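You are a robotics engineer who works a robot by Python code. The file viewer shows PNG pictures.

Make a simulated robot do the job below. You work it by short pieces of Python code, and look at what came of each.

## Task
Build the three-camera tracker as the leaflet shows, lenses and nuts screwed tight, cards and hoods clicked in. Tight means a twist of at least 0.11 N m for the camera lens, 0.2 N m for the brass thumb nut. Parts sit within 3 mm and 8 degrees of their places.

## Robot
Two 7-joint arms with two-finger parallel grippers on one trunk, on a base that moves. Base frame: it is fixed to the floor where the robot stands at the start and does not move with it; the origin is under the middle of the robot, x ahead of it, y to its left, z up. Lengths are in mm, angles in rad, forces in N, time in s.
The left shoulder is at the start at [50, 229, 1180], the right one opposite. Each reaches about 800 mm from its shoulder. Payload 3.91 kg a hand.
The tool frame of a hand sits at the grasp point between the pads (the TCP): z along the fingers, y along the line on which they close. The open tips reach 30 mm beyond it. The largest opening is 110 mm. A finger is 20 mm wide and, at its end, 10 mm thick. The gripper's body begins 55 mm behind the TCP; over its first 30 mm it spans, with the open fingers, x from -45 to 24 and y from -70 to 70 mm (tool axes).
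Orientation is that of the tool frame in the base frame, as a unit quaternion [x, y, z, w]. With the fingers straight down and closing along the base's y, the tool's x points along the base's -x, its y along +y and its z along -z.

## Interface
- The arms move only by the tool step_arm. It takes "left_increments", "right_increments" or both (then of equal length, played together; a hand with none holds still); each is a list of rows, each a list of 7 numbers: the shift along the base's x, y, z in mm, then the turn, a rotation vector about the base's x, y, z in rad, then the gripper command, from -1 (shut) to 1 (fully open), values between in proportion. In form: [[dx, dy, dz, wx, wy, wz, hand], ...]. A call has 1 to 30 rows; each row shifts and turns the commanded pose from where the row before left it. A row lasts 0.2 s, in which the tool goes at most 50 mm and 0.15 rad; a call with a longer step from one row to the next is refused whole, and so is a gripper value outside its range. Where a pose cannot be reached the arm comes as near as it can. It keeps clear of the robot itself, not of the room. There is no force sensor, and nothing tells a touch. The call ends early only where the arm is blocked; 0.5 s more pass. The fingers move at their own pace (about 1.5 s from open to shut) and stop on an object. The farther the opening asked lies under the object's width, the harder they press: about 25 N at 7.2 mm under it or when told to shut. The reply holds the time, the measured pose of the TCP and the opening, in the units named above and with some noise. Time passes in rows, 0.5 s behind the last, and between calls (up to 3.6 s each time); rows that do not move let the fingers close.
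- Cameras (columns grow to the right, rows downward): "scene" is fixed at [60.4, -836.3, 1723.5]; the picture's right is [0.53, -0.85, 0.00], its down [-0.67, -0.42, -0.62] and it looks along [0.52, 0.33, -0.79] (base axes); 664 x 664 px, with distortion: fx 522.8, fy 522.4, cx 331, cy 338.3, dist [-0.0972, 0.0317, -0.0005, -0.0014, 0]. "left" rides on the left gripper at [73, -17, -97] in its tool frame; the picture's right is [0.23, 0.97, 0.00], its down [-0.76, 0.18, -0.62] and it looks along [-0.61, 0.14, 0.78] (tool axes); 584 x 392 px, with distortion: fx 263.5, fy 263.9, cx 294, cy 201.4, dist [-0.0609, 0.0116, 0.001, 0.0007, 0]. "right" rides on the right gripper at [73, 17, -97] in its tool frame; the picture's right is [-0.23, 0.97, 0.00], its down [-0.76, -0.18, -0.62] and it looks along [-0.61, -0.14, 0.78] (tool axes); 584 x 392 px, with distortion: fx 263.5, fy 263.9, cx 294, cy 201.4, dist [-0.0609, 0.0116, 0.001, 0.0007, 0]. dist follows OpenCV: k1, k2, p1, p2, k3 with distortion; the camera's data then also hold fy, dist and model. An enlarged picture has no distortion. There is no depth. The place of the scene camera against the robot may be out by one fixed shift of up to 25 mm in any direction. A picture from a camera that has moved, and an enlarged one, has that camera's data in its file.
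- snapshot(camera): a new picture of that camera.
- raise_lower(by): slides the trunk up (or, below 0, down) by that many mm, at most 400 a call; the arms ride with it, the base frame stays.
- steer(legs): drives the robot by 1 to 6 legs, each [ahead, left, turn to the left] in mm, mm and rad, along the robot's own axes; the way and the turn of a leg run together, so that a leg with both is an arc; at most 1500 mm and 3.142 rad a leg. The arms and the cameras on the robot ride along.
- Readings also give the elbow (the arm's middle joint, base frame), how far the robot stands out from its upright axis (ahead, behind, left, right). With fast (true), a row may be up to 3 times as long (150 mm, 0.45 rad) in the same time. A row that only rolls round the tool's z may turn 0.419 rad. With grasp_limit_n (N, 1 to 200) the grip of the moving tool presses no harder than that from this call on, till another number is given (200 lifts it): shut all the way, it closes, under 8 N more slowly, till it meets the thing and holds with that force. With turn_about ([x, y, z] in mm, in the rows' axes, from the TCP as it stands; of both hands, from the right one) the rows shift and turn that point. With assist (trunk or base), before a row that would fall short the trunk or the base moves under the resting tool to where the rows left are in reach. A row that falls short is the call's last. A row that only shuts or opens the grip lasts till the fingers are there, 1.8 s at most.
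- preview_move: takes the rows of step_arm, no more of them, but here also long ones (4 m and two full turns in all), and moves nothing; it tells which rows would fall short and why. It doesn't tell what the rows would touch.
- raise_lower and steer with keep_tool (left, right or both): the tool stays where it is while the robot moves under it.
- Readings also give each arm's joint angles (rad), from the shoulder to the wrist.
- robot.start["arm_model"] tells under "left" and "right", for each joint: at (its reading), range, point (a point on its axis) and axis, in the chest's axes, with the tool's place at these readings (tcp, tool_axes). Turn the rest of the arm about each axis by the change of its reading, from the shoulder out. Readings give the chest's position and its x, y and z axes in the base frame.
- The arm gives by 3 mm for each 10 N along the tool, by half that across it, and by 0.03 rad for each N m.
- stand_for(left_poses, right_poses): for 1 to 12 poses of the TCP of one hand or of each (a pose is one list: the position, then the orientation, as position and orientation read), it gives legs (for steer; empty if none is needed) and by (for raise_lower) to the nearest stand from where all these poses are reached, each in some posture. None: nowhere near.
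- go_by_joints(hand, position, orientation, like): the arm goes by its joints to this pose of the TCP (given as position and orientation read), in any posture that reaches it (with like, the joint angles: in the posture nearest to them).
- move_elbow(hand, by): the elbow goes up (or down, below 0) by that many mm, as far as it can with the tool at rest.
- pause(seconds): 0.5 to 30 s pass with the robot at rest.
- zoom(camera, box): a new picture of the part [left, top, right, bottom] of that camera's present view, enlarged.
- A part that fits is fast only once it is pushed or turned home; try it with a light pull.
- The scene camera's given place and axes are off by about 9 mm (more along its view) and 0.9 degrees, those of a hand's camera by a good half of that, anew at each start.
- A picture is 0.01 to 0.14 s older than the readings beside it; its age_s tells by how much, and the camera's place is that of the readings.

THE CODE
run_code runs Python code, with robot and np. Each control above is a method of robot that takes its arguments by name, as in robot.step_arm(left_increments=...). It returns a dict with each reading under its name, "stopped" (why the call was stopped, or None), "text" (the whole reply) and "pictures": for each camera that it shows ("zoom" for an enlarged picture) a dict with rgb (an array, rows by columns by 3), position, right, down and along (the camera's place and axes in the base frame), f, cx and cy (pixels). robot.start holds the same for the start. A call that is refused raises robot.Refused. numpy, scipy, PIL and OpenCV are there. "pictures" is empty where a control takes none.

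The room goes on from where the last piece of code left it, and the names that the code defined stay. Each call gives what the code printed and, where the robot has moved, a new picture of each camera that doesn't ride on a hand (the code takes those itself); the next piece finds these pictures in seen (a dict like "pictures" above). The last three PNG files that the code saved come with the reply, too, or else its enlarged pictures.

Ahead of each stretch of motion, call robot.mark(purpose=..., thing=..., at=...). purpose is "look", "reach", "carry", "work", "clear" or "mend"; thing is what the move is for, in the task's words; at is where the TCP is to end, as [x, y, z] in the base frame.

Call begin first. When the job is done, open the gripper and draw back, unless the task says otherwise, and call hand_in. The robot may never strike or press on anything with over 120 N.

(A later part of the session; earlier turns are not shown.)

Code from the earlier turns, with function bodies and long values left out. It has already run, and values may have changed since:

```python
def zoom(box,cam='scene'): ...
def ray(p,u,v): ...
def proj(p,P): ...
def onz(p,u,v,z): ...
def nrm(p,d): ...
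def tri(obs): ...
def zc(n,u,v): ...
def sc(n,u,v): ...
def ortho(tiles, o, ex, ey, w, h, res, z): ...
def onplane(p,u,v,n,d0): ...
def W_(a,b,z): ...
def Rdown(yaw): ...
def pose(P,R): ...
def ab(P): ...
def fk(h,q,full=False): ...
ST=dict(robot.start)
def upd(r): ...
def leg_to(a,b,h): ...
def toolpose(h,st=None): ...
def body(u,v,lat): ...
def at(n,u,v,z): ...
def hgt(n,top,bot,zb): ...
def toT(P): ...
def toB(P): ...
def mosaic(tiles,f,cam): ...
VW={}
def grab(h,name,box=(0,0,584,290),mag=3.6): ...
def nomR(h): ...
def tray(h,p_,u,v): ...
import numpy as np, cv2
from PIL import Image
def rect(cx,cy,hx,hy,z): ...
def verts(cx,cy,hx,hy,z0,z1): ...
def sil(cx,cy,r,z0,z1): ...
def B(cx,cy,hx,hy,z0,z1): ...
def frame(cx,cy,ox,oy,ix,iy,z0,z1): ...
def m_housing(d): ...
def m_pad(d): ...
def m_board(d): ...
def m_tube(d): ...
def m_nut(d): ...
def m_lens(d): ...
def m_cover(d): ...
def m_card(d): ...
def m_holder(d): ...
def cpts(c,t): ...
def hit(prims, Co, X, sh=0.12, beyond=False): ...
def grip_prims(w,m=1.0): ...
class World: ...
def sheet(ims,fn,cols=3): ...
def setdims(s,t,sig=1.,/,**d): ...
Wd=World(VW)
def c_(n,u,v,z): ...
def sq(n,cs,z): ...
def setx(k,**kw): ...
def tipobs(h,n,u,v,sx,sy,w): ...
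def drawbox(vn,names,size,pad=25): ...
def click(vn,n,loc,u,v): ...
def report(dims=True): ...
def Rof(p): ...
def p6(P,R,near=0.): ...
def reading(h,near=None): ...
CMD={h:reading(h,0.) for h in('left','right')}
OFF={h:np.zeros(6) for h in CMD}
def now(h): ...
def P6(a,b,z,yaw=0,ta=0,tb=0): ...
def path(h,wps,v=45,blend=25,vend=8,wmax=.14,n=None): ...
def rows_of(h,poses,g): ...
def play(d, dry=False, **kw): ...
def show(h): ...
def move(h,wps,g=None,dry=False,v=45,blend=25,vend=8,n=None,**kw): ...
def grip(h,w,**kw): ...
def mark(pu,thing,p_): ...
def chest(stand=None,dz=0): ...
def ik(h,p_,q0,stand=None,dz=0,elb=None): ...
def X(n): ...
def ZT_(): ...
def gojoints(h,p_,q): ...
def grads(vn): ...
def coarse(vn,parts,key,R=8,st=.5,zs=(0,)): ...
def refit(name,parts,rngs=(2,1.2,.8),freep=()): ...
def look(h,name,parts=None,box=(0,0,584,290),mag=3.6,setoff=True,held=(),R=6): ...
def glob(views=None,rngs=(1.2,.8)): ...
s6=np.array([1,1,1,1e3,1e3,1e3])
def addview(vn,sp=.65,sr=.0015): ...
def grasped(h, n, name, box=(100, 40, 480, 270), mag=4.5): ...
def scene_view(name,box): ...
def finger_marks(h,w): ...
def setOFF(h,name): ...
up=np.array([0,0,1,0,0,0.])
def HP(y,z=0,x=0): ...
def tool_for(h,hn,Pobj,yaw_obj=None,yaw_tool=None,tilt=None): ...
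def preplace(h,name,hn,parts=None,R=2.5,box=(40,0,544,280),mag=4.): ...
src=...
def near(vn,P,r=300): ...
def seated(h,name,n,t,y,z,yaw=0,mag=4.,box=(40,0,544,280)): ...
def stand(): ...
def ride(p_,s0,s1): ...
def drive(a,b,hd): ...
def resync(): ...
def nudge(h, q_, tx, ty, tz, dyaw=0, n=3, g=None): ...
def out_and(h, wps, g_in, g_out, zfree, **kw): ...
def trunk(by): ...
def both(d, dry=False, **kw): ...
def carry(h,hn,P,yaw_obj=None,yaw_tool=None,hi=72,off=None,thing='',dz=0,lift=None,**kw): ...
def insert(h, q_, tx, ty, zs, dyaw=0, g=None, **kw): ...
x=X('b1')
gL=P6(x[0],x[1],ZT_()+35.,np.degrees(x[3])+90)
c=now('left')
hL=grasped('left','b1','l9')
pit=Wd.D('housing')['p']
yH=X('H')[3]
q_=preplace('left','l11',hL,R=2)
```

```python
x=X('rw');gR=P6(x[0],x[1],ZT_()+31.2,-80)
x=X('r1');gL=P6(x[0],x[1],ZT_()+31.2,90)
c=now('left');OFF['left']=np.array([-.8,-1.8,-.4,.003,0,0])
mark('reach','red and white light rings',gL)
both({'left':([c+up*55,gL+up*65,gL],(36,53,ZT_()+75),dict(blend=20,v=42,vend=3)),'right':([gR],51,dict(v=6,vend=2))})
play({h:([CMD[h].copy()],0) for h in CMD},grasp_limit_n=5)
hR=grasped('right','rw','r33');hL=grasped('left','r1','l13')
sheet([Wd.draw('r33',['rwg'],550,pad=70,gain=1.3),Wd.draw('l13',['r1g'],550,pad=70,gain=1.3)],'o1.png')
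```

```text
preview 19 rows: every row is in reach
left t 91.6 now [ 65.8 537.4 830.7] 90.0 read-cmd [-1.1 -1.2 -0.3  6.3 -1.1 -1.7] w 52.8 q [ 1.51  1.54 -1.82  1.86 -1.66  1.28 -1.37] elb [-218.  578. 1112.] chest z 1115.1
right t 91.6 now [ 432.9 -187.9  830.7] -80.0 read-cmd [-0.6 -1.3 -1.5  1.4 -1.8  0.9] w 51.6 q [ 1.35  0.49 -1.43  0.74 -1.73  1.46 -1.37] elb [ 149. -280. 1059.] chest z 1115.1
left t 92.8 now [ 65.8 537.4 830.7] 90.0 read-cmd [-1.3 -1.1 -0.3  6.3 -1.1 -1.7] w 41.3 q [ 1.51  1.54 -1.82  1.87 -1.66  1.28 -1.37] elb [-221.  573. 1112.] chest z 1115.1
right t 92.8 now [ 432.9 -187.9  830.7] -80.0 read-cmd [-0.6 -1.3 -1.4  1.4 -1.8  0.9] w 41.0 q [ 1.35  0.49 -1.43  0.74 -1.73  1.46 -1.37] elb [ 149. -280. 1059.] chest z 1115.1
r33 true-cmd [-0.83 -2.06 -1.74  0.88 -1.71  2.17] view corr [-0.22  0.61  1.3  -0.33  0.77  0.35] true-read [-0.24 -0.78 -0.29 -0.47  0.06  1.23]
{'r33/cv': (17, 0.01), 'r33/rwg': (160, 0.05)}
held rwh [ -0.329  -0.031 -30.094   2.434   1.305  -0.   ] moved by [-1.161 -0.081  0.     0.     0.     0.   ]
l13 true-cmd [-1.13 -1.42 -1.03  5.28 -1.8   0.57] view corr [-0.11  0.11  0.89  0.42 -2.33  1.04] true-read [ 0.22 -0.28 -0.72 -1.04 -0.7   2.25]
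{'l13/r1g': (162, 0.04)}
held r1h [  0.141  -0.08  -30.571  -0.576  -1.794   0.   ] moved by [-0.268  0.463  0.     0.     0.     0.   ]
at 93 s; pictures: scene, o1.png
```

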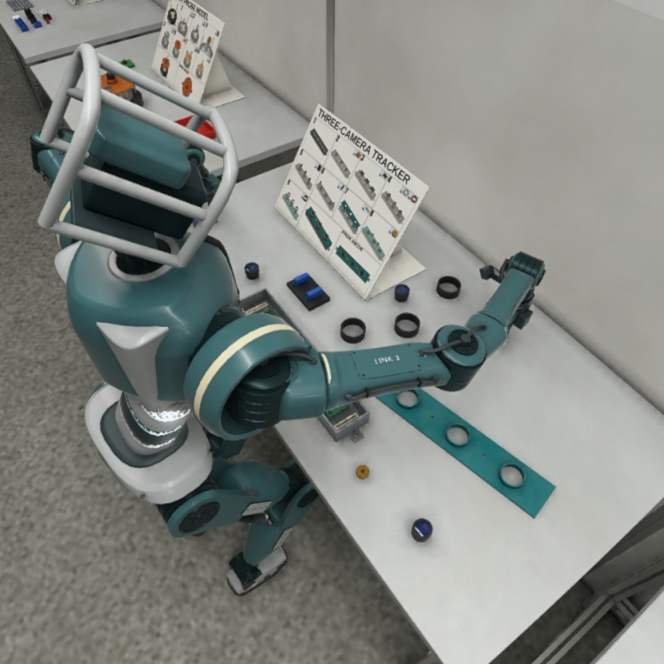

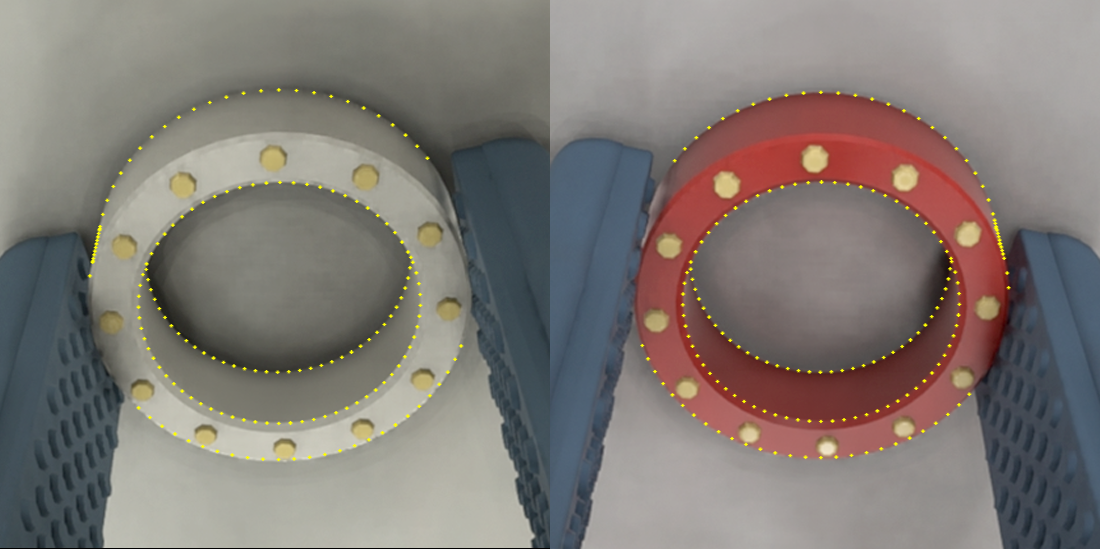

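```python
def ctr(n): e=Wd.x['pose:'+n];return e[0],e[1],e[2]
bx_,by_,bz_=ctr('B2')
carry('right',hR,HP(by_,37,bx_),yaw_tool=-np.pi/2,off=[-.2,-1.7,-1.],thing='white light ring onto the middle board',dz=17,hi=70)
q_=preplace('right','r34',hR,R=4);print(ctr('B2'))
Image.fromarray(Wd.draw('r34',[hR,'B2','H'],900,box=near('r34',HP(0,30),450),gain=1.4)).save('o1.png')
```

```text
right t 96.6 now [ 28.7   8.4 866.6] -90.0 read-cmd [-0.6 -2.6 -1.2  0.5 -1.1 -1.7] w 41.0 q [ 1.25  0.46 -1.56  2.37 -1.87  1.69  0.46] elb [ 139. -269. 1027.] chest z 1117.7
r34 true-cmd [-0.32 -3.   -1.62  0.91  0.69 -1.6 ] view corr [-0.01  0.78 -0.59  0.66 -0.03  0.74] true-read [ 0.32 -0.37 -0.42  0.36  1.78  0.08]
{'r34/H': (223, 0.04), 'r34/h1': (82, 0.05), 'r34/B2': (154, 0.04)}
held change [-0.11 -0.01  0.06 -1.21 -1.85  0.  ] {'r34/rwh': (162, 0.06)} | in housing frame [ 0.29 -1.15 36.43] yaw -90.06 tilt [ 0.1 -2.8]
(np.float64(0.37456030162448983), np.float64(0.012928402412012246), np.float64(17.243116837188726))
at 97 s; pictures: scene, o1.png
```

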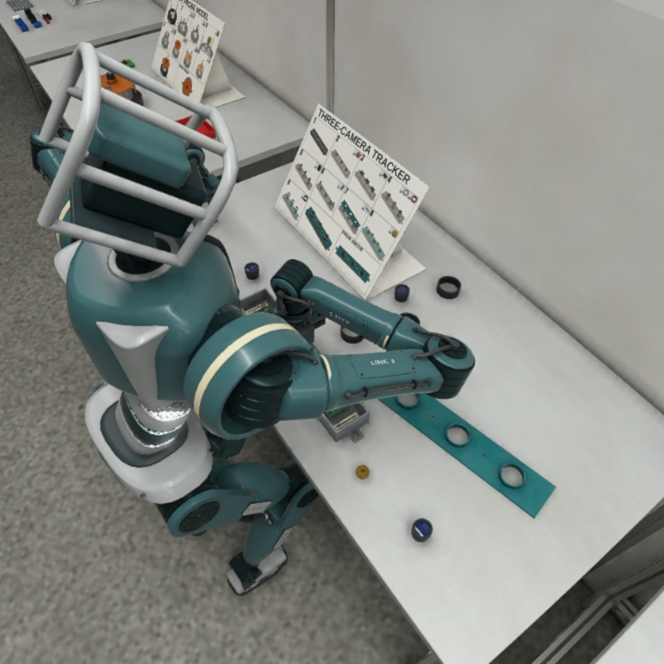

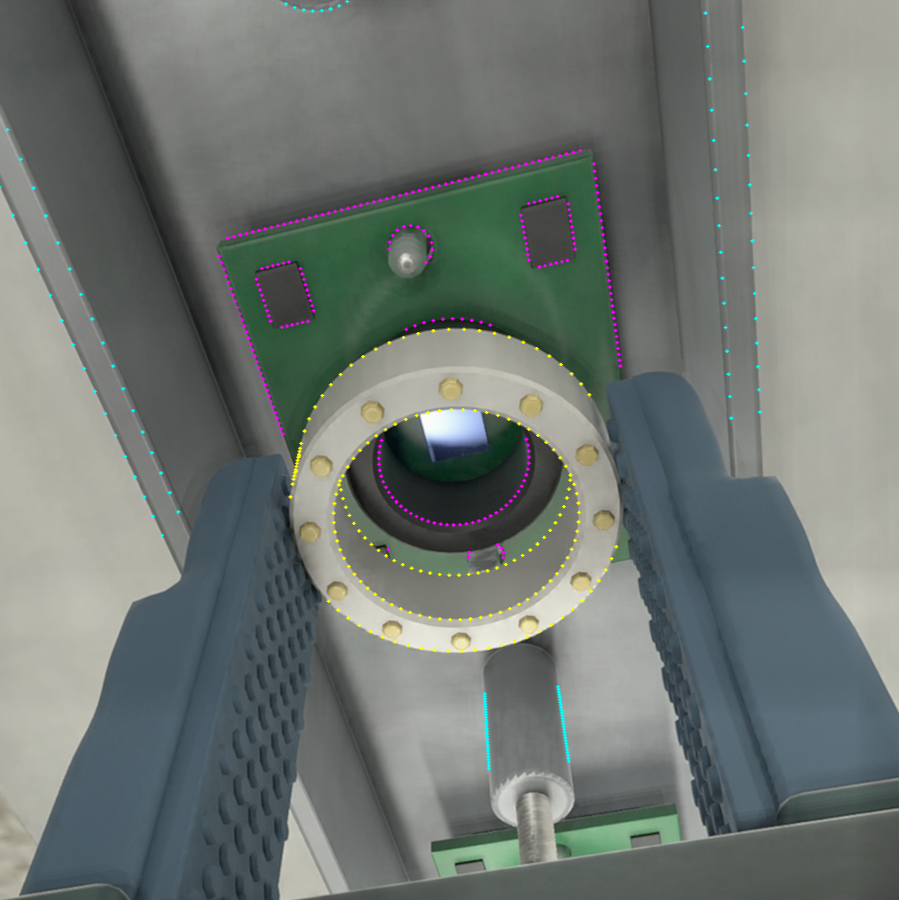

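```python
def place_ring(h,hn,q_,B,name,new):
    bx_,by_,bz_=ctr(B)
    insert(h,q_,bx_,by_,[35.3,33.3,31])
    q_=preplace(h,name+'a',hn,R=2)
    assert q_[2]<32.3 and np.hypot(q_[0]-bx_,q_[1]-by_)<1.1 and np.abs(q_[4:]).max()<.03
    insert(h,q_,(bx_+q_[0])/2,(by_+q_[1])/2,[28,24.5,22,20.8])
    mark('clear','light ring',now(h)+up*70)
    grip(h,45.5)
    seated(h,name+'b',new,'ring',by_,20)
    return Wd.draw(name+'b',[new,B,'H'],700,box=near(name+'b',HP(by_,25),430),gain=1.4)
Image.fromarray(place_ring('right',hR,q_,'B2','r35','R2')).save('o1.png')
```

```text
right t 97.6 now [ 28.7   8.3 860.5] -89.9 read-cmd [-0.2 -1.6 -0.3  0.5 -1.1 -1.7] w 41.0 q [ 1.24  0.45 -1.57  2.36 -1.88  1.68  0.46] elb [ 142. -266. 1021.] chest z 1117.7
r35a true-cmd [-0.28 -2.1  -1.25  0.38  0.71 -2.18] view corr [ 0.37 -0.28  0.68 -0.92  0.41 -0.96] true-read [-0.11 -0.52 -0.98 -0.17  1.8  -0.5 ]
{'r35a/H': (209, 0.05), 'r35a/h1': (77, 0.05), 'r35a/B2': (163, 0.35)}
held change [-0.02  0.01  0.02  0.76  1.35  0.  ] {'r35a/rwh': (130, 0.06)} | in housing frame [ 0.45  0.93 31.4 ] yaw -90.1 tilt [ 1.5 -4.2]
right t 98.8 now [ 28.7   8.7 850.3] -90.0 read-cmd [-0.7 -2.  -0.6  0.5 -1.1 -1.7] w 41.0 q [ 1.22  0.46 -1.59  2.35 -1.92  1.66  0.44] elb [ 140. -272. 1019.] chest z 1117.7
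right t 99.4 now [ 28.7   8.7 850.3] -90.0 read-cmd [-0.8 -1.9 -0.6  0.5 -1.1 -1.7] w 45.3 q [ 1.22  0.46 -1.59  2.35 -1.92  1.66  0.44] elb [ 140. -272. 1019.] chest z 1117.7
r35b true-cmd [ 0.09 -2.59 -1.37  1.71 -0.7  -1.4 ] view corr [ 0.88 -0.36  0.99 -1.01  2.35  1.4 ] true-read [ 0.84 -0.65 -0.79  1.17  0.39  0.28]
{'r35b/H': (185, 0.05), 'r35b/h1': (59, 0.04), 'r35b/B2': (213, 0.09)}
R2 [  0.83  -0.17  20.46 -29.99   5.36   0.  ] sd [0.08 0.2  0.27 7.4  9.56 0.01] {'r35b/R2': (84, 0.03)}
at 99 s; pictures: scene, o1.png
```

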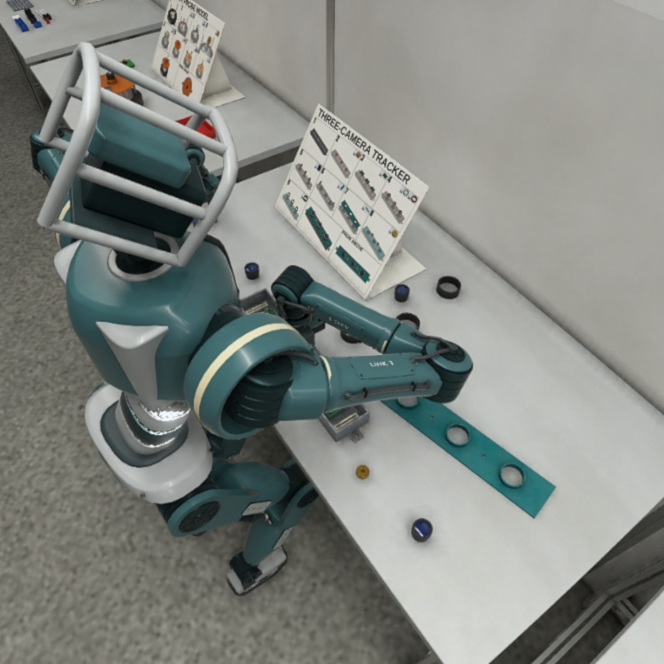

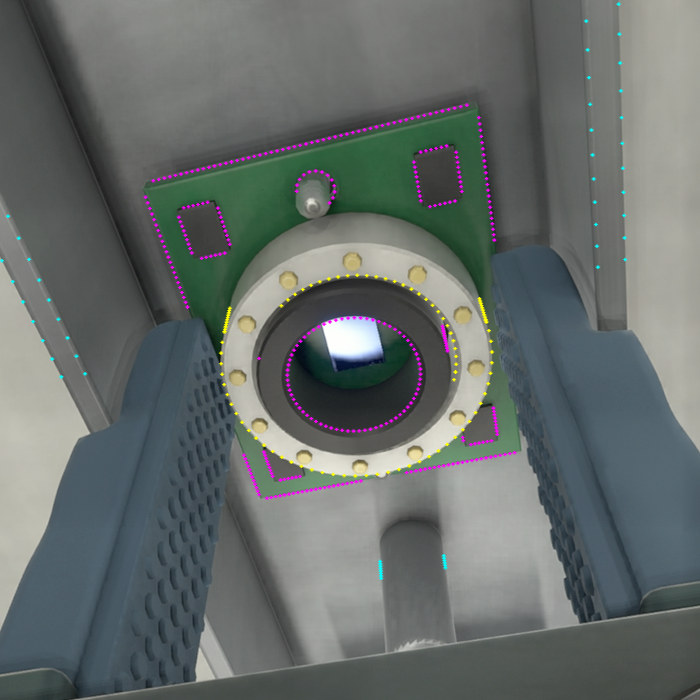

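```python
MS=np.array([-295,40,np.radians(8)])
x=X('l3');gR=P6(x[0],x[1],ZT_()+47.5,-40);wR=ride(gR+up*50,MS,stand());print(wR)
c=now('right');e=Wd.x['pose:'+hL];cl=now('left');z0=ZT_()-e[2]
bx_,by_,bz_=ctr('B3');OFF['left']=np.array([-.8,-1.4,-.4,.005,0,0])
ppL=tool_for('left',hL,HP(by_,37,bx_),yaw_tool=np.pi/2,tilt=[0,0])
psR=path('right',[c+up*62,np.r_[135,-130,c[2]+62,np.radians(-75),0,0],np.r_[125,-330,c[2]+60,np.radians(-50),0,0],wR],blend=25,v=42,vend=10)
psL=path('left',[np.r_[cl[:2],z0+66,cl[3:]],np.r_[ppL[0]+25,100,z0+76,ppL[3:]],np.r_[ppL[:2],z0+74,ppL[3:]],ppL],blend=20,v=42,vend=5)
gg=[45.5 if i<3 else 47 for i in range(len(psR))]
print(len(psR),len(psL));[print(i,psR[min(i,len(psR)-1)][:3].round(),psL[i][:3].round()) for i in range(0,len(psL),2)]
t=play({'right':(psR,gg),'left':(psL,0)},True);assert 'short' not in t
mark('carry','red light ring onto the right-hand board',ppL-up*17)
play({'right':(psR,gg),'left':(psL,0)})
q_=preplace('left','l14',hL,R=4);print(ctr('B3'))
Image.fromarray(Wd.draw('l14',[hL,'B3','H'],700,box=near('l14',HP(-pit,30),450),gain=1.4)).save('o1.png')
```

```text
[  81.169 -430.757  897.011   -0.7      0.       0.   ]
15 22
0 [ 29.  11. 868.] [ 66. 539. 847.]
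2 [ 53. -20. 914.] [ 65. 508. 897.]
4 [103. -86. 914.] [ 63. 426. 899.]
6 [ 133. -161.  913.] [ 61. 345. 901.]
8 [ 129. -244.  912.] [ 59. 263. 903.]
10 [ 123. -327.  911.] [ 57. 182. 905.]
12 [  94. -398.  902.] [ 54. 100. 906.]
14 [  81. -428.  898.] [ 45.  19. 906.]
16 [  81. -428.  898.] [ 36. -57. 905.]
18 [  81. -428.  898.] [  30. -109.  900.]
20 [  81. -428.  898.] [  29. -115.  872.]
preview 22 rows: every row is in reach
right t 104.3 now [  81.2 -430.8  897. ] -40.1 read-cmd [ 0.1 -3.7 -0.3  2.7 -0.3 -2. ] w 47.5 q [ 1.25  2.   -1.45  2.13 -1.55  1.35 -2.17] elb [-206. -490. 1152.] chest z 1115.7
left t 104.3 now [  28.5 -116.   867.1] 90.0 read-cmd [-2.2 -0.4  0.4  8.3 -1.1 -1.7] w 41.3 q [ 1.49 -0.36 -1.71  1.62 -1.65  1.46  0.28] elb [  91.  175. 1093.] chest z 1115.7
l14 true-cmd [-1.5  -0.8  -0.48  6.87 -1.26  1.24] view corr [-0.27  0.14  0.92  0.87 -0.84  0.4 ] true-read [ 0.74 -0.41 -0.9  -1.45 -0.17  2.91]
{'l14/H': (317, 0.02), 'l14/cv': (68, 0.02), 'l14/B3': (154, 0.05)}
held change [ 0.02 -0.01 -0.03 -1.4  -1.28  0.  ] {'l14/r1h': (162, 0.05)} | in housing frame [  -0.66 -124.03   36.89] yaw 89.99 tilt [ 1.8 -0.7]
(np.float64(0.06786140476574856), np.float64(-124.61117388996915), np.float64(17.5320855961157))
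at 104 s; pictures: scene, o1.png
```

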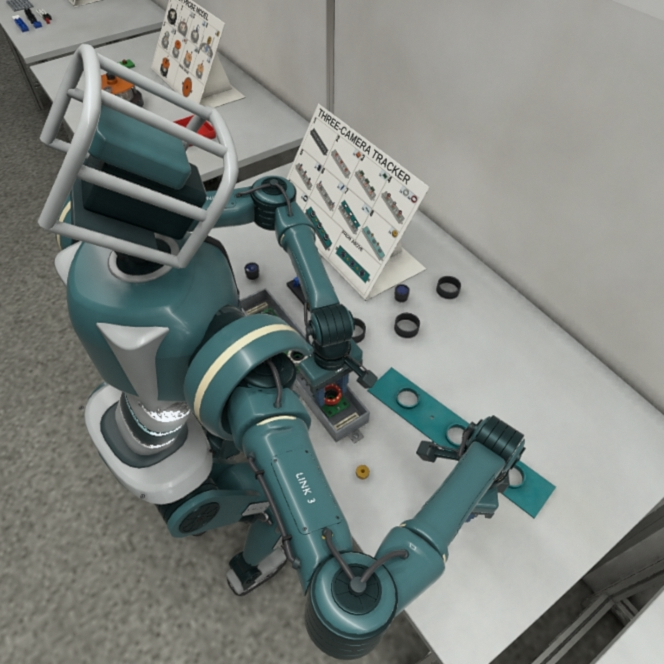

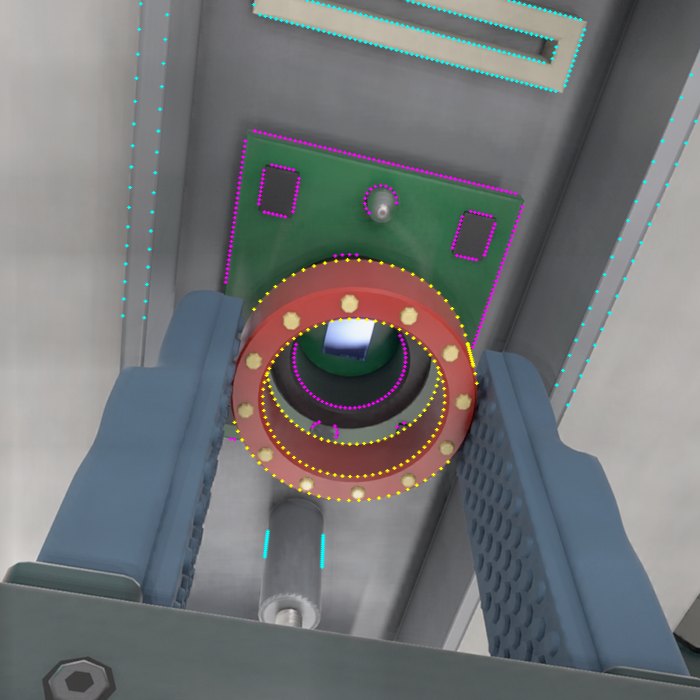

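```python
Image.fromarray(place_ring('left',hL,q_,'B3','l15','R3')).save('o1.png')
```

```text
left t 105.2 now [  28.6 -116.   861.1] 90.1 read-cmd [-1.9 -2.1 -0.6  8.3 -1.1 -1.7] w 41.3 q [ 1.48 -0.36 -1.72  1.61 -1.66  1.45  0.28] elb [  91.  177. 1088.] chest z 1115.7
l15a true-cmd [-1.02 -0.58  0.37  6.8  -1.59  0.94] view corr [ 0.83  1.05 -0.04  1.77 -1.55  1.45] true-read [ 0.85  1.48  0.96 -1.52 -0.5   2.62]
{'l15a/H': (311, 0.02), 'l15a/cv': (67, 0.02), 'l15a/B3': (162, 0.05)}
held change [-0.03 -0.   -0.01  0.3   3.16  0.  ] {'l15a/r1h': (132, 0.05)} | in housing frame [   0.56 -124.43   31.84] yaw 89.99 tilt [-1.7 -0.7]
left t 106.3 now [  28.8 -115.9  850.9] 90.1 read-cmd [-2.1  1.   0.9  8.3 -1.1 -1.7] w 41.3 q [ 1.47 -0.36 -1.74  1.6  -1.67  1.44  0.28] elb [  89.  176. 1083.] chest z 1115.7
left t 106.6 now [  28.8 -115.9  850.9] 90.1 read-cmd [-2.1  1.1  0.8  8.3 -1.1 -1.7] w 45.2 q [ 1.47 -0.36 -1.74  1.6  -1.67  1.44  0.28] elb [  89.  176. 1083.] chest z 1115.7
l15b true-cmd [-1.37 -0.41 -0.02  6.48 -0.93  1.11] view corr [-0.9   0.66  0.68  0.35 -1.09  1.22] true-read [ 0.73 -1.52 -0.77 -1.83  0.16  2.78]
{'l15b/H': (291, 0.03), 'l15b/cv': (60, 0.01), 'l15b/B3': (218, 0.05)}
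R3 [  -0.11 -123.89   19.98   28.77  -11.13    0.  ] sd [ 0.1   0.23  0.32 16.77 12.55  0.01] {'l15b/R3': (65, 0.09)}
at 107 s; pictures: scene, o1.png
```

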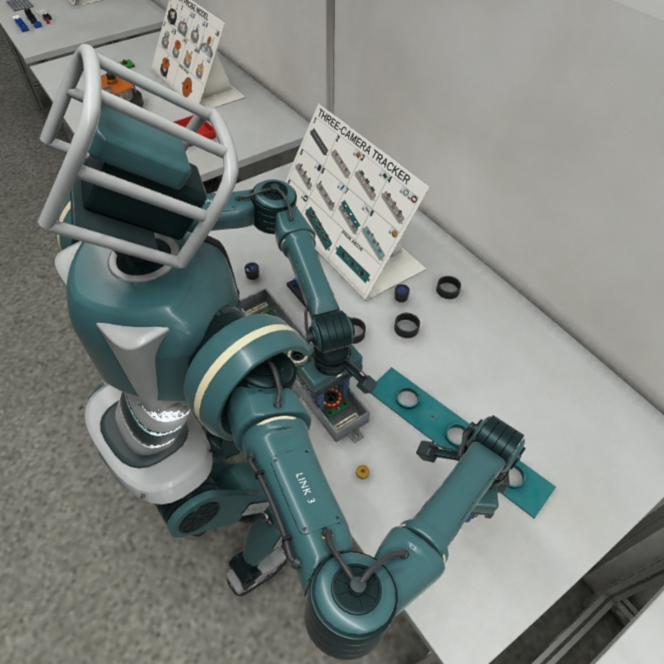

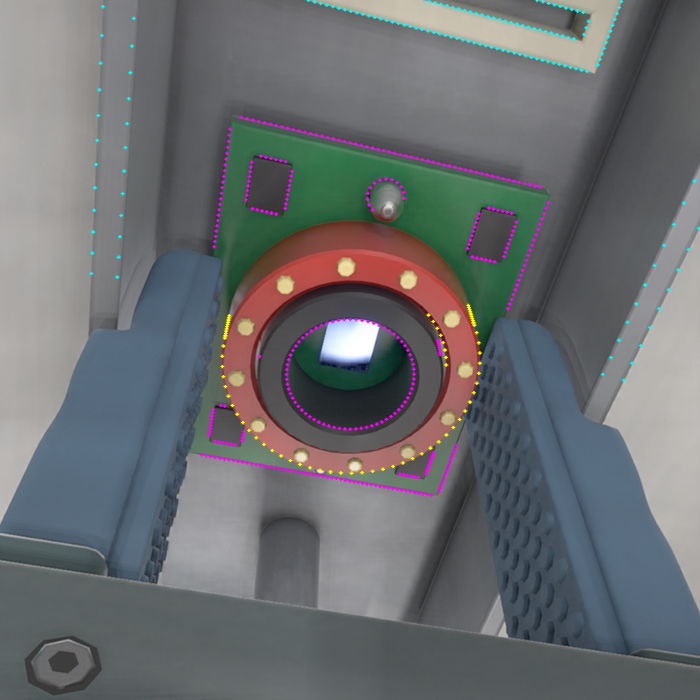

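```python
x=X('r2');gL=P6(x[0],x[1],ZT_()+31.6,90);c=now('left');OFF['left']=np.array([-1.1,-1.2,-.7,.005,0,0])
mark('reach','second red light ring',gL)
out_and('left',[c+up*58,P6(70,230,ZT_()+105,90),gL+up*60,gL],45.5,53,ZT_()+75,blend=24,v=44,vend=3)
grip('left',0,grasp_limit_n=5)
assert 40<ST['left_gripper_width']<43
hL=grasped('left','r2','l16')
bx_,by_,bz_=ctr('B1');OFF['left']=np.array([-1.3,-1.1,-.3,.001,0,0]);c=now('left');z0=ZT_()-Wd.x['pose:'+hL][2]
ppL=tool_for('left',hL,HP(by_,37,bx_),yaw_tool=np.pi/2,tilt=[0,0])
mark('carry','red light ring onto the left board',ppL-up*17)
move('left',[np.r_[c[:2],z0+50,c[3:]],P6(52,275,z0+58,90),np.r_[ppL[:2],z0+60,ppL[3:]],ppL],blend=16,v=40,vend=5)
q_=preplace('left','l17',hL,R=4);print(ctr('B1'))
Image.fromarray(Wd.draw('l17',[hL,'B1','H'],700,box=near('l17',HP(pit,30),450),gain=1.4)).save('o1.png')
```

```text
left t 111.2 now [ 13.8 423.  831.1] 90.0 read-cmd [-2.  -2.2 -0.2  8.3 -1.1 -1.7] w 53.4 q [ 1.41  1.58 -1.78  2.3  -1.82  1.3  -0.95] elb [-233.  576. 1107.] chest z 1114.1
left t 112.4 now [ 13.8 423.  831.1] 90.0 read-cmd [-2.1 -2.4 -0.2  8.3 -1.1 -1.7] w 41.8 q [ 1.41  1.58 -1.78  2.31 -1.82  1.3  -0.95] elb [-233.  576. 1107.] chest z 1114.1
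l16 true-cmd [-2.23 -2.3  -0.76  7.46 -2.87  1.03] view corr [ 0.54  0.2  -1.01  1.35 -2.78  0.86] true-read [-0.13  0.09 -0.55 -0.86 -1.78  2.71]
{'l16/r2g': (164, 0.04)}
held r2h [  0.423  -0.063 -31.54   -1.037  -2.871   0.   ] moved by [-1.1   -0.769  0.     0.     0.     0.   ]
left t 115.4 now [ 28.4 132.6 868.1] 90.0 read-cmd [-1.1 -0.3 -0.2  4.3 -1.1 -1.7] w 41.8 q [ 1.48  0.49 -1.73  2.35 -1.78  1.48  0.17] elb [  58.  432. 1089.] chest z 1118.4
l17 true-cmd [-3.2  -1.06 -0.01  2.71 -2.47  2.21] view corr [-0.61  0.04  1.    0.38 -0.72  0.75] true-read [-2.07 -0.76  0.14 -1.6  -1.38  3.88]
{'l17/H': (308, 0.04), 'l17/ho': (128, 0.02), 'l17/c1': (12, 0.07), 'l17/c2': (42, 0.01), 'l17/B1': (156, 0.04)}
held change [-0.01  0.    0.04 -1.3  -2.59  0.  ] {'l17/r2h': (162, 0.06)} | in housing frame [ -1.56 124.27  37.33] yaw 89.98 tilt [ 3.  -0.1]
(np.float64(0.4075823912603601), np.float64(124.31180666521664), np.float64(17.246910965990953))
at 115 s; pictures: scene, o1.png
```

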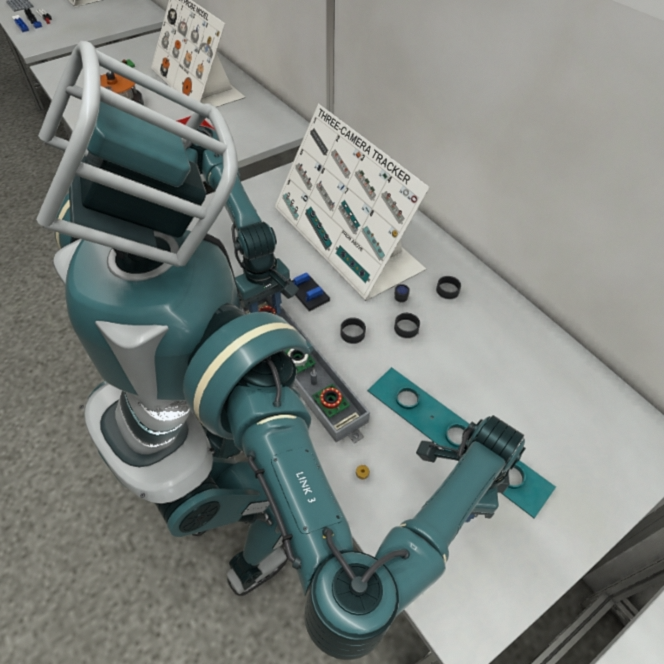

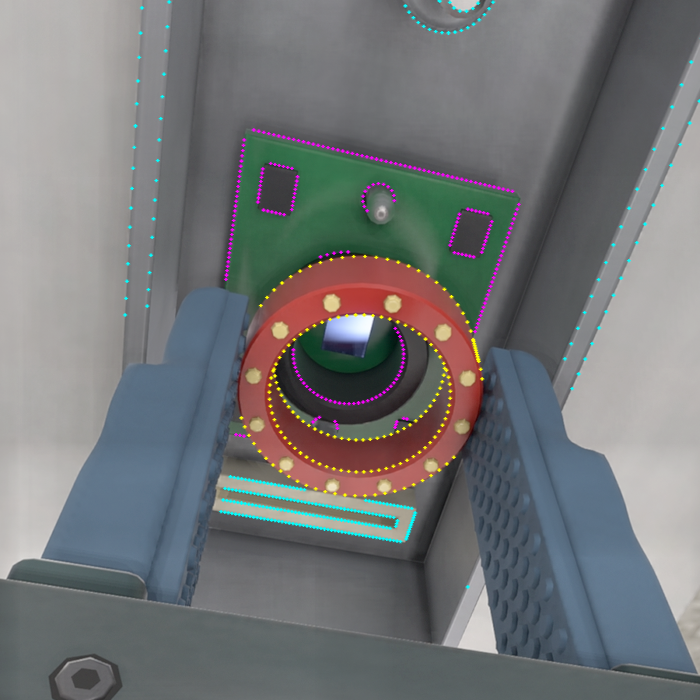

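```python
q2=q_.copy();q2[0]+=.4
Image.fromarray(place_ring('left',hL,q2,'B1','l18','R1')).save('o1.png')
```

```text
left t 116.3 now [ 28.1 132.7 862. ] 90.1 read-cmd [-3.2 -0.4 -0.6  4.3 -1.1 -1.7] w 41.8 q [ 1.46  0.49 -1.74  2.33 -1.79  1.47  0.16] elb [  58.  429. 1086.] chest z 1118.4
l18a true-cmd [-2.36 -0.71  0.08  2.58 -2.01  2.02] view corr [ 0.51 -0.4   0.28 -0.18 -1.68 -1.46] true-read [ 0.83 -0.26  0.71 -1.74 -0.91  3.7 ]
{'l18a/H': (322, 0.04), 'l18a/ho': (120, 0.02), 'l18a/c2': (39, 0.01), 'l18a/B1': (166, 0.04)}
held change [-0.04 -0.01 -0.   -0.09  3.41  0.  ] {'l18a/r2h': (131, 0.05)} | in housing frame [  0.87 124.64  31.09] yaw 89.97 tilt [ 0.1 -0.4]
left t 117.5 now [ 28.7 132.9 851.8] 90.1 read-cmd [-2.6 -0.4  1.1  1.5 -1.7  1.1] w 41.8 q [ 1.44  0.49 -1.77  2.32 -1.83  1.46  0.15] elb [  55.  432. 1082.] chest z 1118.4
left t 118.1 now [ 28.7 132.9 851.8] 90.1 read-cmd [-1.1  2.2 -0.7  1.5 -1.7  1.1] w 45.5 q [ 1.44  0.49 -1.77  2.32 -1.83  1.46  0.15] elb [  55.  434. 1079.] chest z 1118.4
l18b true-cmd [-1.66  0.31 -0.57  1.95 -2.29  2.42] view corr [-0.61 -0.6  -0.16 -0.81  0.43  0.73] true-read [-0.57 -1.86  0.16  0.41 -0.61  1.32]
{'l18b/H': (284, 0.04), 'l18b/ho': (88, 0.02), 'l18b/c2': (33, 0.01), 'l18b/B1': (216, 0.07)}
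R1 [  0.86 124.76  20.18  27.05   3.34   0.  ] sd [ 0.09  0.21  0.29  8.14 10.24  0.01] {'l18b/R1': (80, 0.04)}
at 118 s; pictures: scene, o1.png
```

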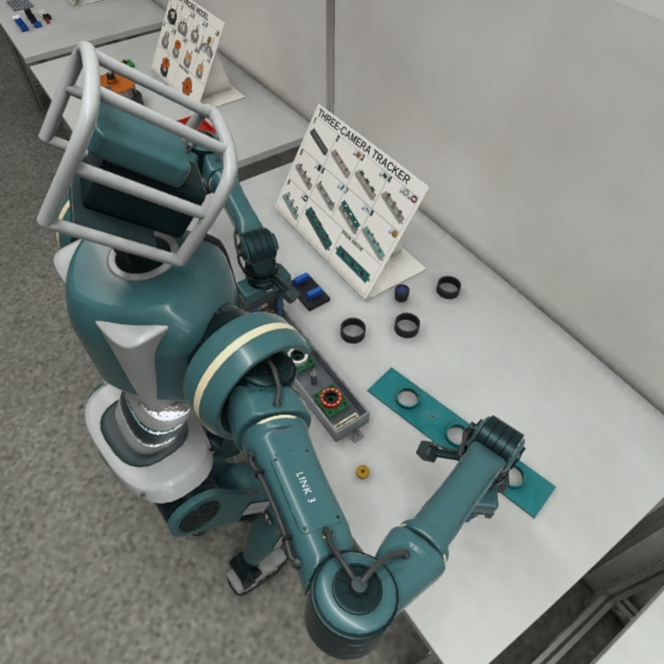

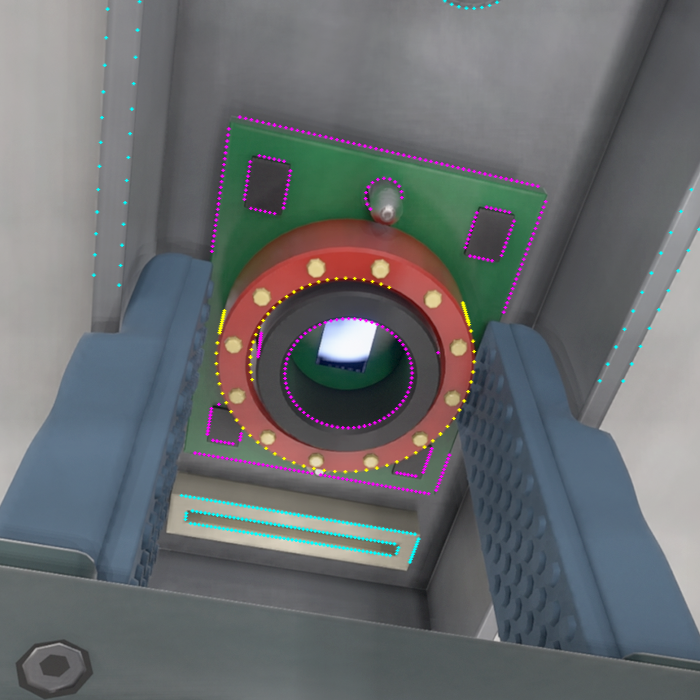

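```python
for n in('R1','R2','R3'): Wd.x['pose:'+n][3:5]=0;Wd.pr['pose:'+n][0][3:5]=0;Wd.pr['pose:'+n][1][3:5]=.002
x=X('l1');gL=P6(x[0],x[1],ZT_()+47.5,260);wL=ride(gL+up*50,MS,stand());print(wL)
c=now('left');mark('reach','camera lenses',gL)
out_and('left',[c+up*58,wL+up*8],45.5,47,ZT_()+75,blend=15,v=44,vend=14)
drive(-295,40,8)
look('right','r36',R=8);look('left','l19',R=8)
sheet([Wd.draw('r36',['l3'],600,pad=120,gain=1.6),Wd.draw('l19',['l1'],600,pad=120,gain=1.6)],'o1.png')
```

```text
[148.705 281.525 897.011   4.536   0.      0.   ]
left t 123.3 now [148.7 281.5 905. ] 259.9 read-cmd [-1.   0.3 -1.2  2.3 -3.7 -4.7] w 47.5 q [ 1.54  0.91 -1.61  2.04 -1.61  1.52  2.4 ] elb [ -27.  525. 1110.] chest z 1114.4
left t 124.6 now [ 77.  290.4 905. ] 259.6 read-cmd [-3.  -0.9 -1.2  8.  -2.5 -3.1] w 47.5 q [ 1.54  0.91 -1.61  2.05 -1.61  1.52  2.4 ] elb [-107.  534. 1107.] chest z 1113.5
right t 124.6 now [   5.6 -418.8  897. ] -40.4 read-cmd [ 3.6 -1.9  1.  11.2 -0.3 -2. ] w 47.5 q [ 1.28  2.   -1.47  2.13 -1.56  1.37 -2.17] elb [-278. -480. 1147.] chest z 1113.5
stand [-296.033   40.965] 7.714477515850029
r36 true-cmd [ 4.24 -1.99 -0.06 10.54 -0.11 -0.95] view corr [ 1.86  0.44 -0.35  0.22 -2.16  0.66] true-read [ 0.59 -0.12 -1.08 -0.69  0.17  1.03]
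{'r36/l3': (85, 0.1), 'r36/cv': (228, 0.05)}
l19 true-cmd [-3.08 -0.36 -1.34  5.96 -2.68 -2.89] view corr [-0.54  0.01  0.01  0.21  1.42 -0.57] true-read [-0.04  0.58 -0.16 -2.04 -0.21  0.26]
{'l19/H': (35, 0.05), 'l19/n1': (110, 0.22), 'l19/l1': (85, 0.12), 'l19/ho': (36, 0.02)}
at 125 s; pictures: scene, o1.png
```

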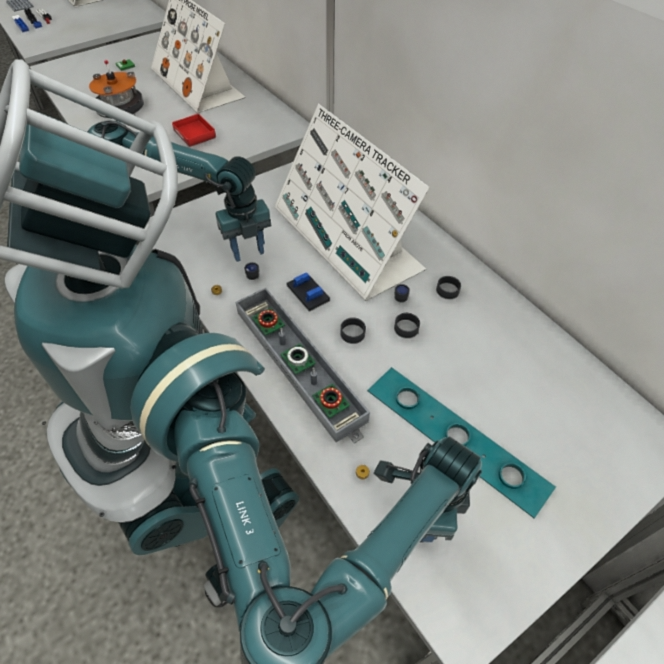

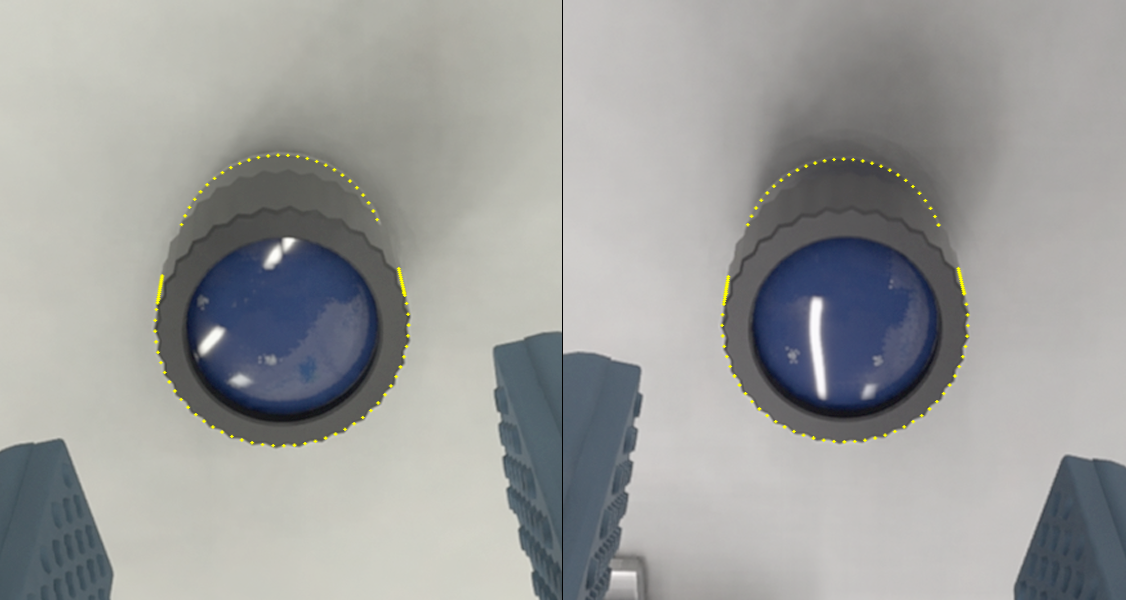

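```python
src=src.replace("+[('C',0,0,0,d['r0'],'out')]","+[('C',0,0,d['z2'],d['ro'],'out'),('C',0,0,d['h'],d['rg'])]").replace("+sil(0,0,d['r0'],0,d['z1'])","")
exec(src);Wd.__class__=World
Wd.setdims('lens',2,h=32.6,ro=17.5,z2=16,r1=16.1,z1=6.5,r0=10,rg=13.1)
lv=[k_ for k_ in Wd.blocks if Wd.parts[k_[1]]['t']=='lens']
for k_ in lv: del Wd.blocks[k_]
scene_view('s3',[225,275,335,385]);scene_view('s4',[270,335,380,445])
for vn in('s3','s4'): VW[vn]['parts']=['B1','B2','B3','R1','R2','R3']
for rng in(1.5,1.,.7):
    for k_ in lv: Wd.measure(*k_,rng)
    Wd.solve(free=lambda k:k in('dim:lens','pose:l1','pose:l2','pose:l3','view:r36','view:l19'),it=2,cs=rng)
glob(['s3','s4','r36','l19'],(.8,));report();print(Wd.stat(lv))
for n in('B1','B2','B3','R1','R2','R3'): print(n,Wd.x['pose:'+n]*s6)
setOFF('right','r36');setOFF('left','l19')
sheet([Wd.draw('s0',['l1'],450,pad=25,gain=2),Wd.draw('s0',['l2'],450,pad=25,gain=2),Wd.draw('r3',['l2'],450,pad=45,gain=2),Wd.draw('r2',['l3'],450,pad=25,gain=2),Wd.draw('l19',['l1'],450,pad=25,gain=2),Wd.draw('l2',['l2'],450,pad=25,gain=2)],'o1.png')
sheet([VW['s3']['rgb'],VW['s4']['rgb']],'o2.png')
```

```text
zt [799.529] [] sd [0.147]
cam:scene [11.059 -9.376  6.924] [-8.417  6.712 -0.772] sd [0.472 0.447 0.49 ]
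cam:left [-0.51   3.923 -1.538] [4.832 4.404 8.663] sd [0.118 0.121 0.153]
cam:right [-2.852  1.242  4.055] [ 0.717 -0.104 -0.843] sd [0.097 0.099 0.14 ]
tip [9.739 0.723 0.   ] [] sd [0.074 0.08  0.   ]
housing {'W': 39.91, 'L': 199.7, 'Wi': 36.36, 'Li': 195.69, 'H': 39.86, 'p': 124.84, 'po': 18.39, 'pi': 15.38, 'zp': 7.65, 'dp': 25.02, 'rp': 2.47, 'rb': 6.94, 'rs': 2.86, 'zb': 38.93, 'zs': 57.41, 'bs': 177.74, 'sl': 26.98, 'sw': 5.51, 'zk': 12.78, 'tl': 23.36, 'tw': 1.78}
pad {'s': 15.32, 'h': 10.05}
board {'W': 24.89, 'L': 30.99, 't': 2.83, 'h': 15.93, 'ro': 14.77, 'ri': 10.27, 'dp': 25.01, 'rh': 2.83, 'kx': 17.98, 'ky': 22.88, 'kw': 3.08, 'kl': 4.14}
ring {'ro': 21.02, 'ri': 15.48, 'h': 10.56}
hood {'ro': 28.5, 'ri': 24.96, 'h': 22.3}
nut {'ro': 12.54, 'ri': 3.67, 'h': 12.4}
lens {'h': 33.09, 'ro': 17.53, 'z2': 18.33, 'r1': 16.17, 'z1': 6.2, 'r0': 10.0, 'rg': 13.63}
cover {'W': 39.98, 'L': 199.94, 't': 3.82, 'p': 124.98, 'h': 13.55, 'ri': 21.46, 'ro': 24.53, 'rh': 3.55}
card {'gl': 17.99, 'gw': 6.05, 'h': 33.59, 'z1': 21.19, 'bl': 22.95, 'bw': 1.6, 'z2': 23.59, 'z0': 9.95}
holder {'W': 29.87, 'L': 49.85, 'h': 11.7}
{'s0/l1': (162, 0.1), 's0/l2': (164, 0.13), 's0/l3': (157, 0.11), 'l2/l1': (162, 0.11), 'l2/l2': (163, 0.11), 'r2/l3': (158, 0.11), 'r3/l2': (99, 0.19), 'l3/l1': (151, 0.15), 'r5/l2': (28, 0.16), 'l4/l1': (124, 0.13), 'l5/l1': (118, 0.17), 'r36/l3': (156, 0.12), 'l19/l1': (155, 0.13)}
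B1 [  0.357 124.542  17.057  -0.993   2.479   0.718]
B2 [ 0.304  0.044 17.056  2.477  3.641  1.254]
B3 [  -0.001 -124.533   17.239    1.145    1.687   -0.622]
R1 [  0.886 124.644  20.389   1.037   0.306   0.   ]
R2 [ 0.82   0.034 20.58  -0.297  0.18   0.   ]
R3 [  -0.148 -124.151   20.258    0.443   -0.572    0.   ]
r36 true-cmd [ 4.08 -1.98  0.15 10.32 -0.48 -0.65] view corr [ 1.7   0.46 -0.14 -0.15 -1.86  0.44] true-read [ 0.44 -0.1  -0.88 -0.91 -0.2   1.33]
l19 true-cmd [-3.07 -0.33 -1.4   6.42 -2.89 -2.83] view corr [-0.53  0.03 -0.06  0.01  1.48 -0.11] true-read [-0.03  0.6  -0.22 -1.57 -0.41  0.32]
at 125 s; pictures: o1.png, o2.png
```

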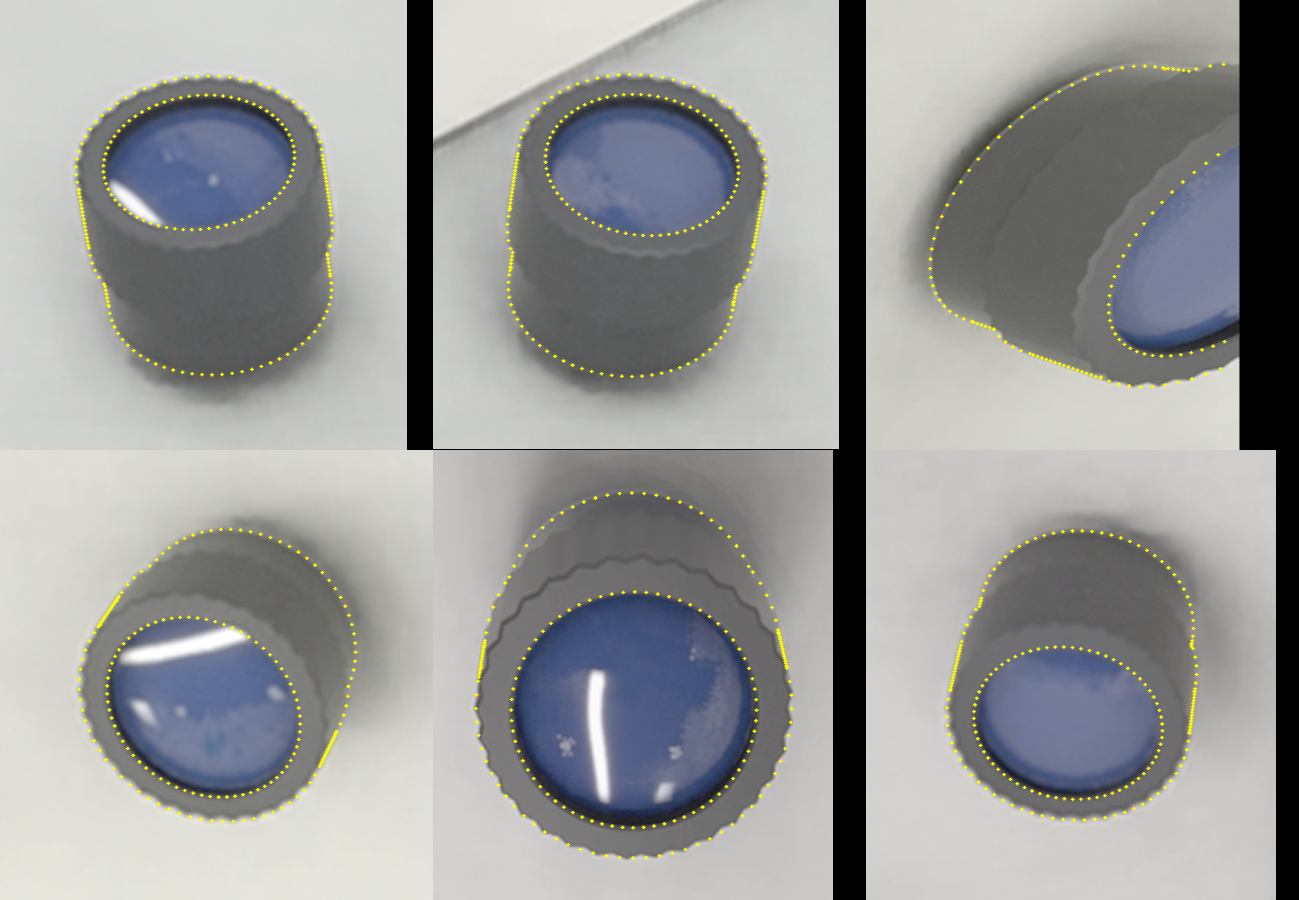

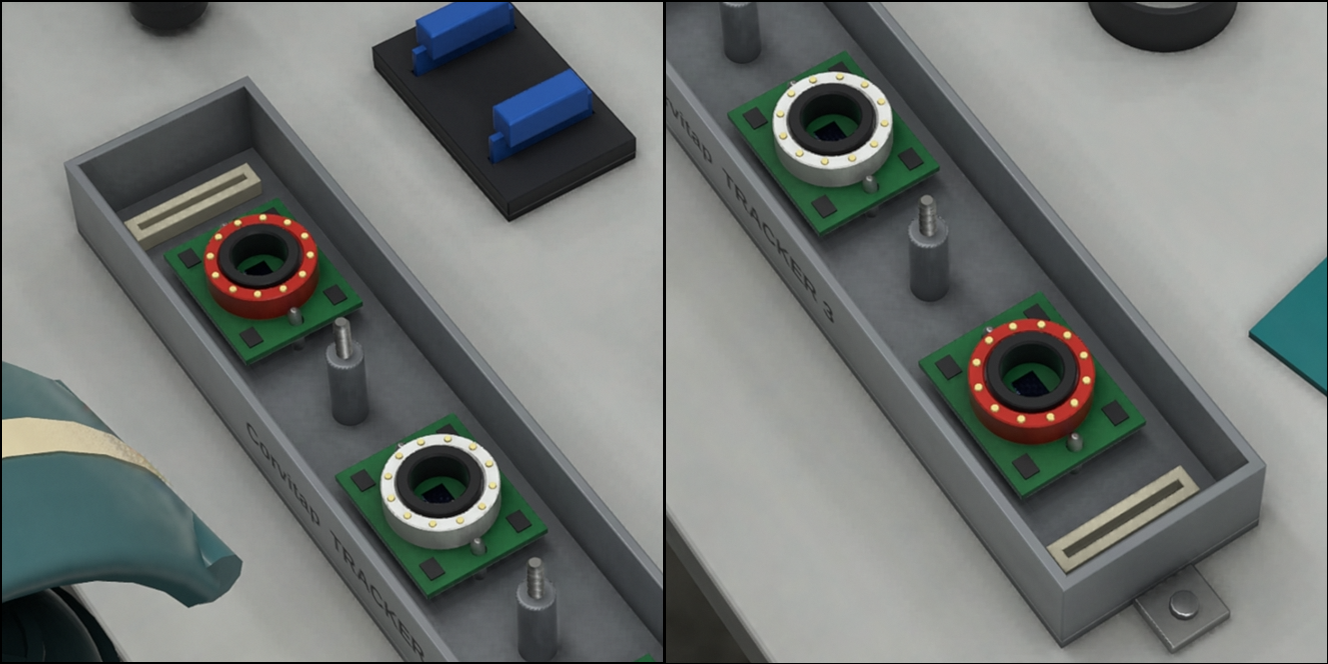

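```python
x=X('l1');gL=np.r_[x[:2],ZT_()+47.5,now('left')[3],0,0]
x=X('l3');gR=np.r_[x[:2],ZT_()+47.5,now('right')[3],0,0]
mark('reach','camera lenses',gL)
both({'left':([gL+up*25,gL],44,dict(v=20,vend=4,blend=10)),'right':([gR+up*25,gR],44,dict(v=20,vend=4,blend=10))})
play({h:([CMD[h].copy()],0) for h in CMD},grasp_limit_n=10)
hR=grasped('right','l3','r37');hL=grasped('left','l1','l20')
sheet([Wd.draw('r37',['l3g'],550,pad=70,gain=1.5),Wd.draw('l20',['l1g'],550,pad=70,gain=1.5)],'o1.png')
```

```text
preview 6 rows: every row is in reach
left t 126.5 now [ 75.2 291.6 847. ] 260.0 read-cmd [-3.  -0.1 -0.2  5.3 -2.5 -3.1] w 45.5 q [ 1.43  0.89 -1.66  2.   -1.74  1.43  2.39] elb [-105.  529. 1082.] chest z 1113.5
right t 126.5 now [   8.9 -420.9  847. ] -39.8 read-cmd [ 3.6 -1.9  0.9 11.2  0.3  2. ] w 45.4 q [ 1.22  1.95 -1.59  2.09 -1.64  1.2  -2.15] elb [-264. -482. 1147.] chest z 1113.5
left t 127.5 now [ 75.2 291.6 847. ] 260.0 read-cmd [-3.  -0.1 -0.3  5.3 -2.5 -3.1] w 35.3 q [ 1.43  0.89 -1.66  2.   -1.74  1.43  2.39] elb [-105.  529. 1082.] chest z 1113.5
right t 127.5 now [   8.9 -420.9  847. ] -39.8 read-cmd [ 3.7 -1.8  1.  11.2  0.3  2. ] w 34.3 q [ 1.22  1.95 -1.59  2.09 -1.64  1.2  -2.15] elb [-264. -482. 1147.] chest z 1113.5
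r37 true-cmd [ 3.59 -2.14  0.97 10.69  0.38  1.46] view corr [ 0.7   0.57  1.18 -0.22 -0.53  0.22] true-read [-0.09 -0.3  -0.05 -0.54  0.1  -0.52]
{'r37/cv': (15, 0.02), 'r37/l3g': (128, 0.1)}
held l3h [  0.38   -0.069 -48.323   0.641  -1.362   0.   ] moved by [-0.309 -0.438  0.     0.     0.     0.   ]
l20 true-cmd [-3.3  -0.42 -1.44  6.88 -1.7  -1.34] view corr [ 0.33  0.94  0.97 -0.16 -0.34  1.56] true-read [-0.26 -0.31 -1.11  1.59  0.77  1.8 ]
{'l20/n1': (110, 0.19), 'l20/ho': (25, 0.02), 'l20/l1g': (131, 0.11)}
held l1h [ -0.094  -0.005 -47.466  -1.616   1.442   0.   ] moved by [-0.157 -0.079  0.     0.     0.     0.   ]
at 128 s; pictures: scene, o1.png
```

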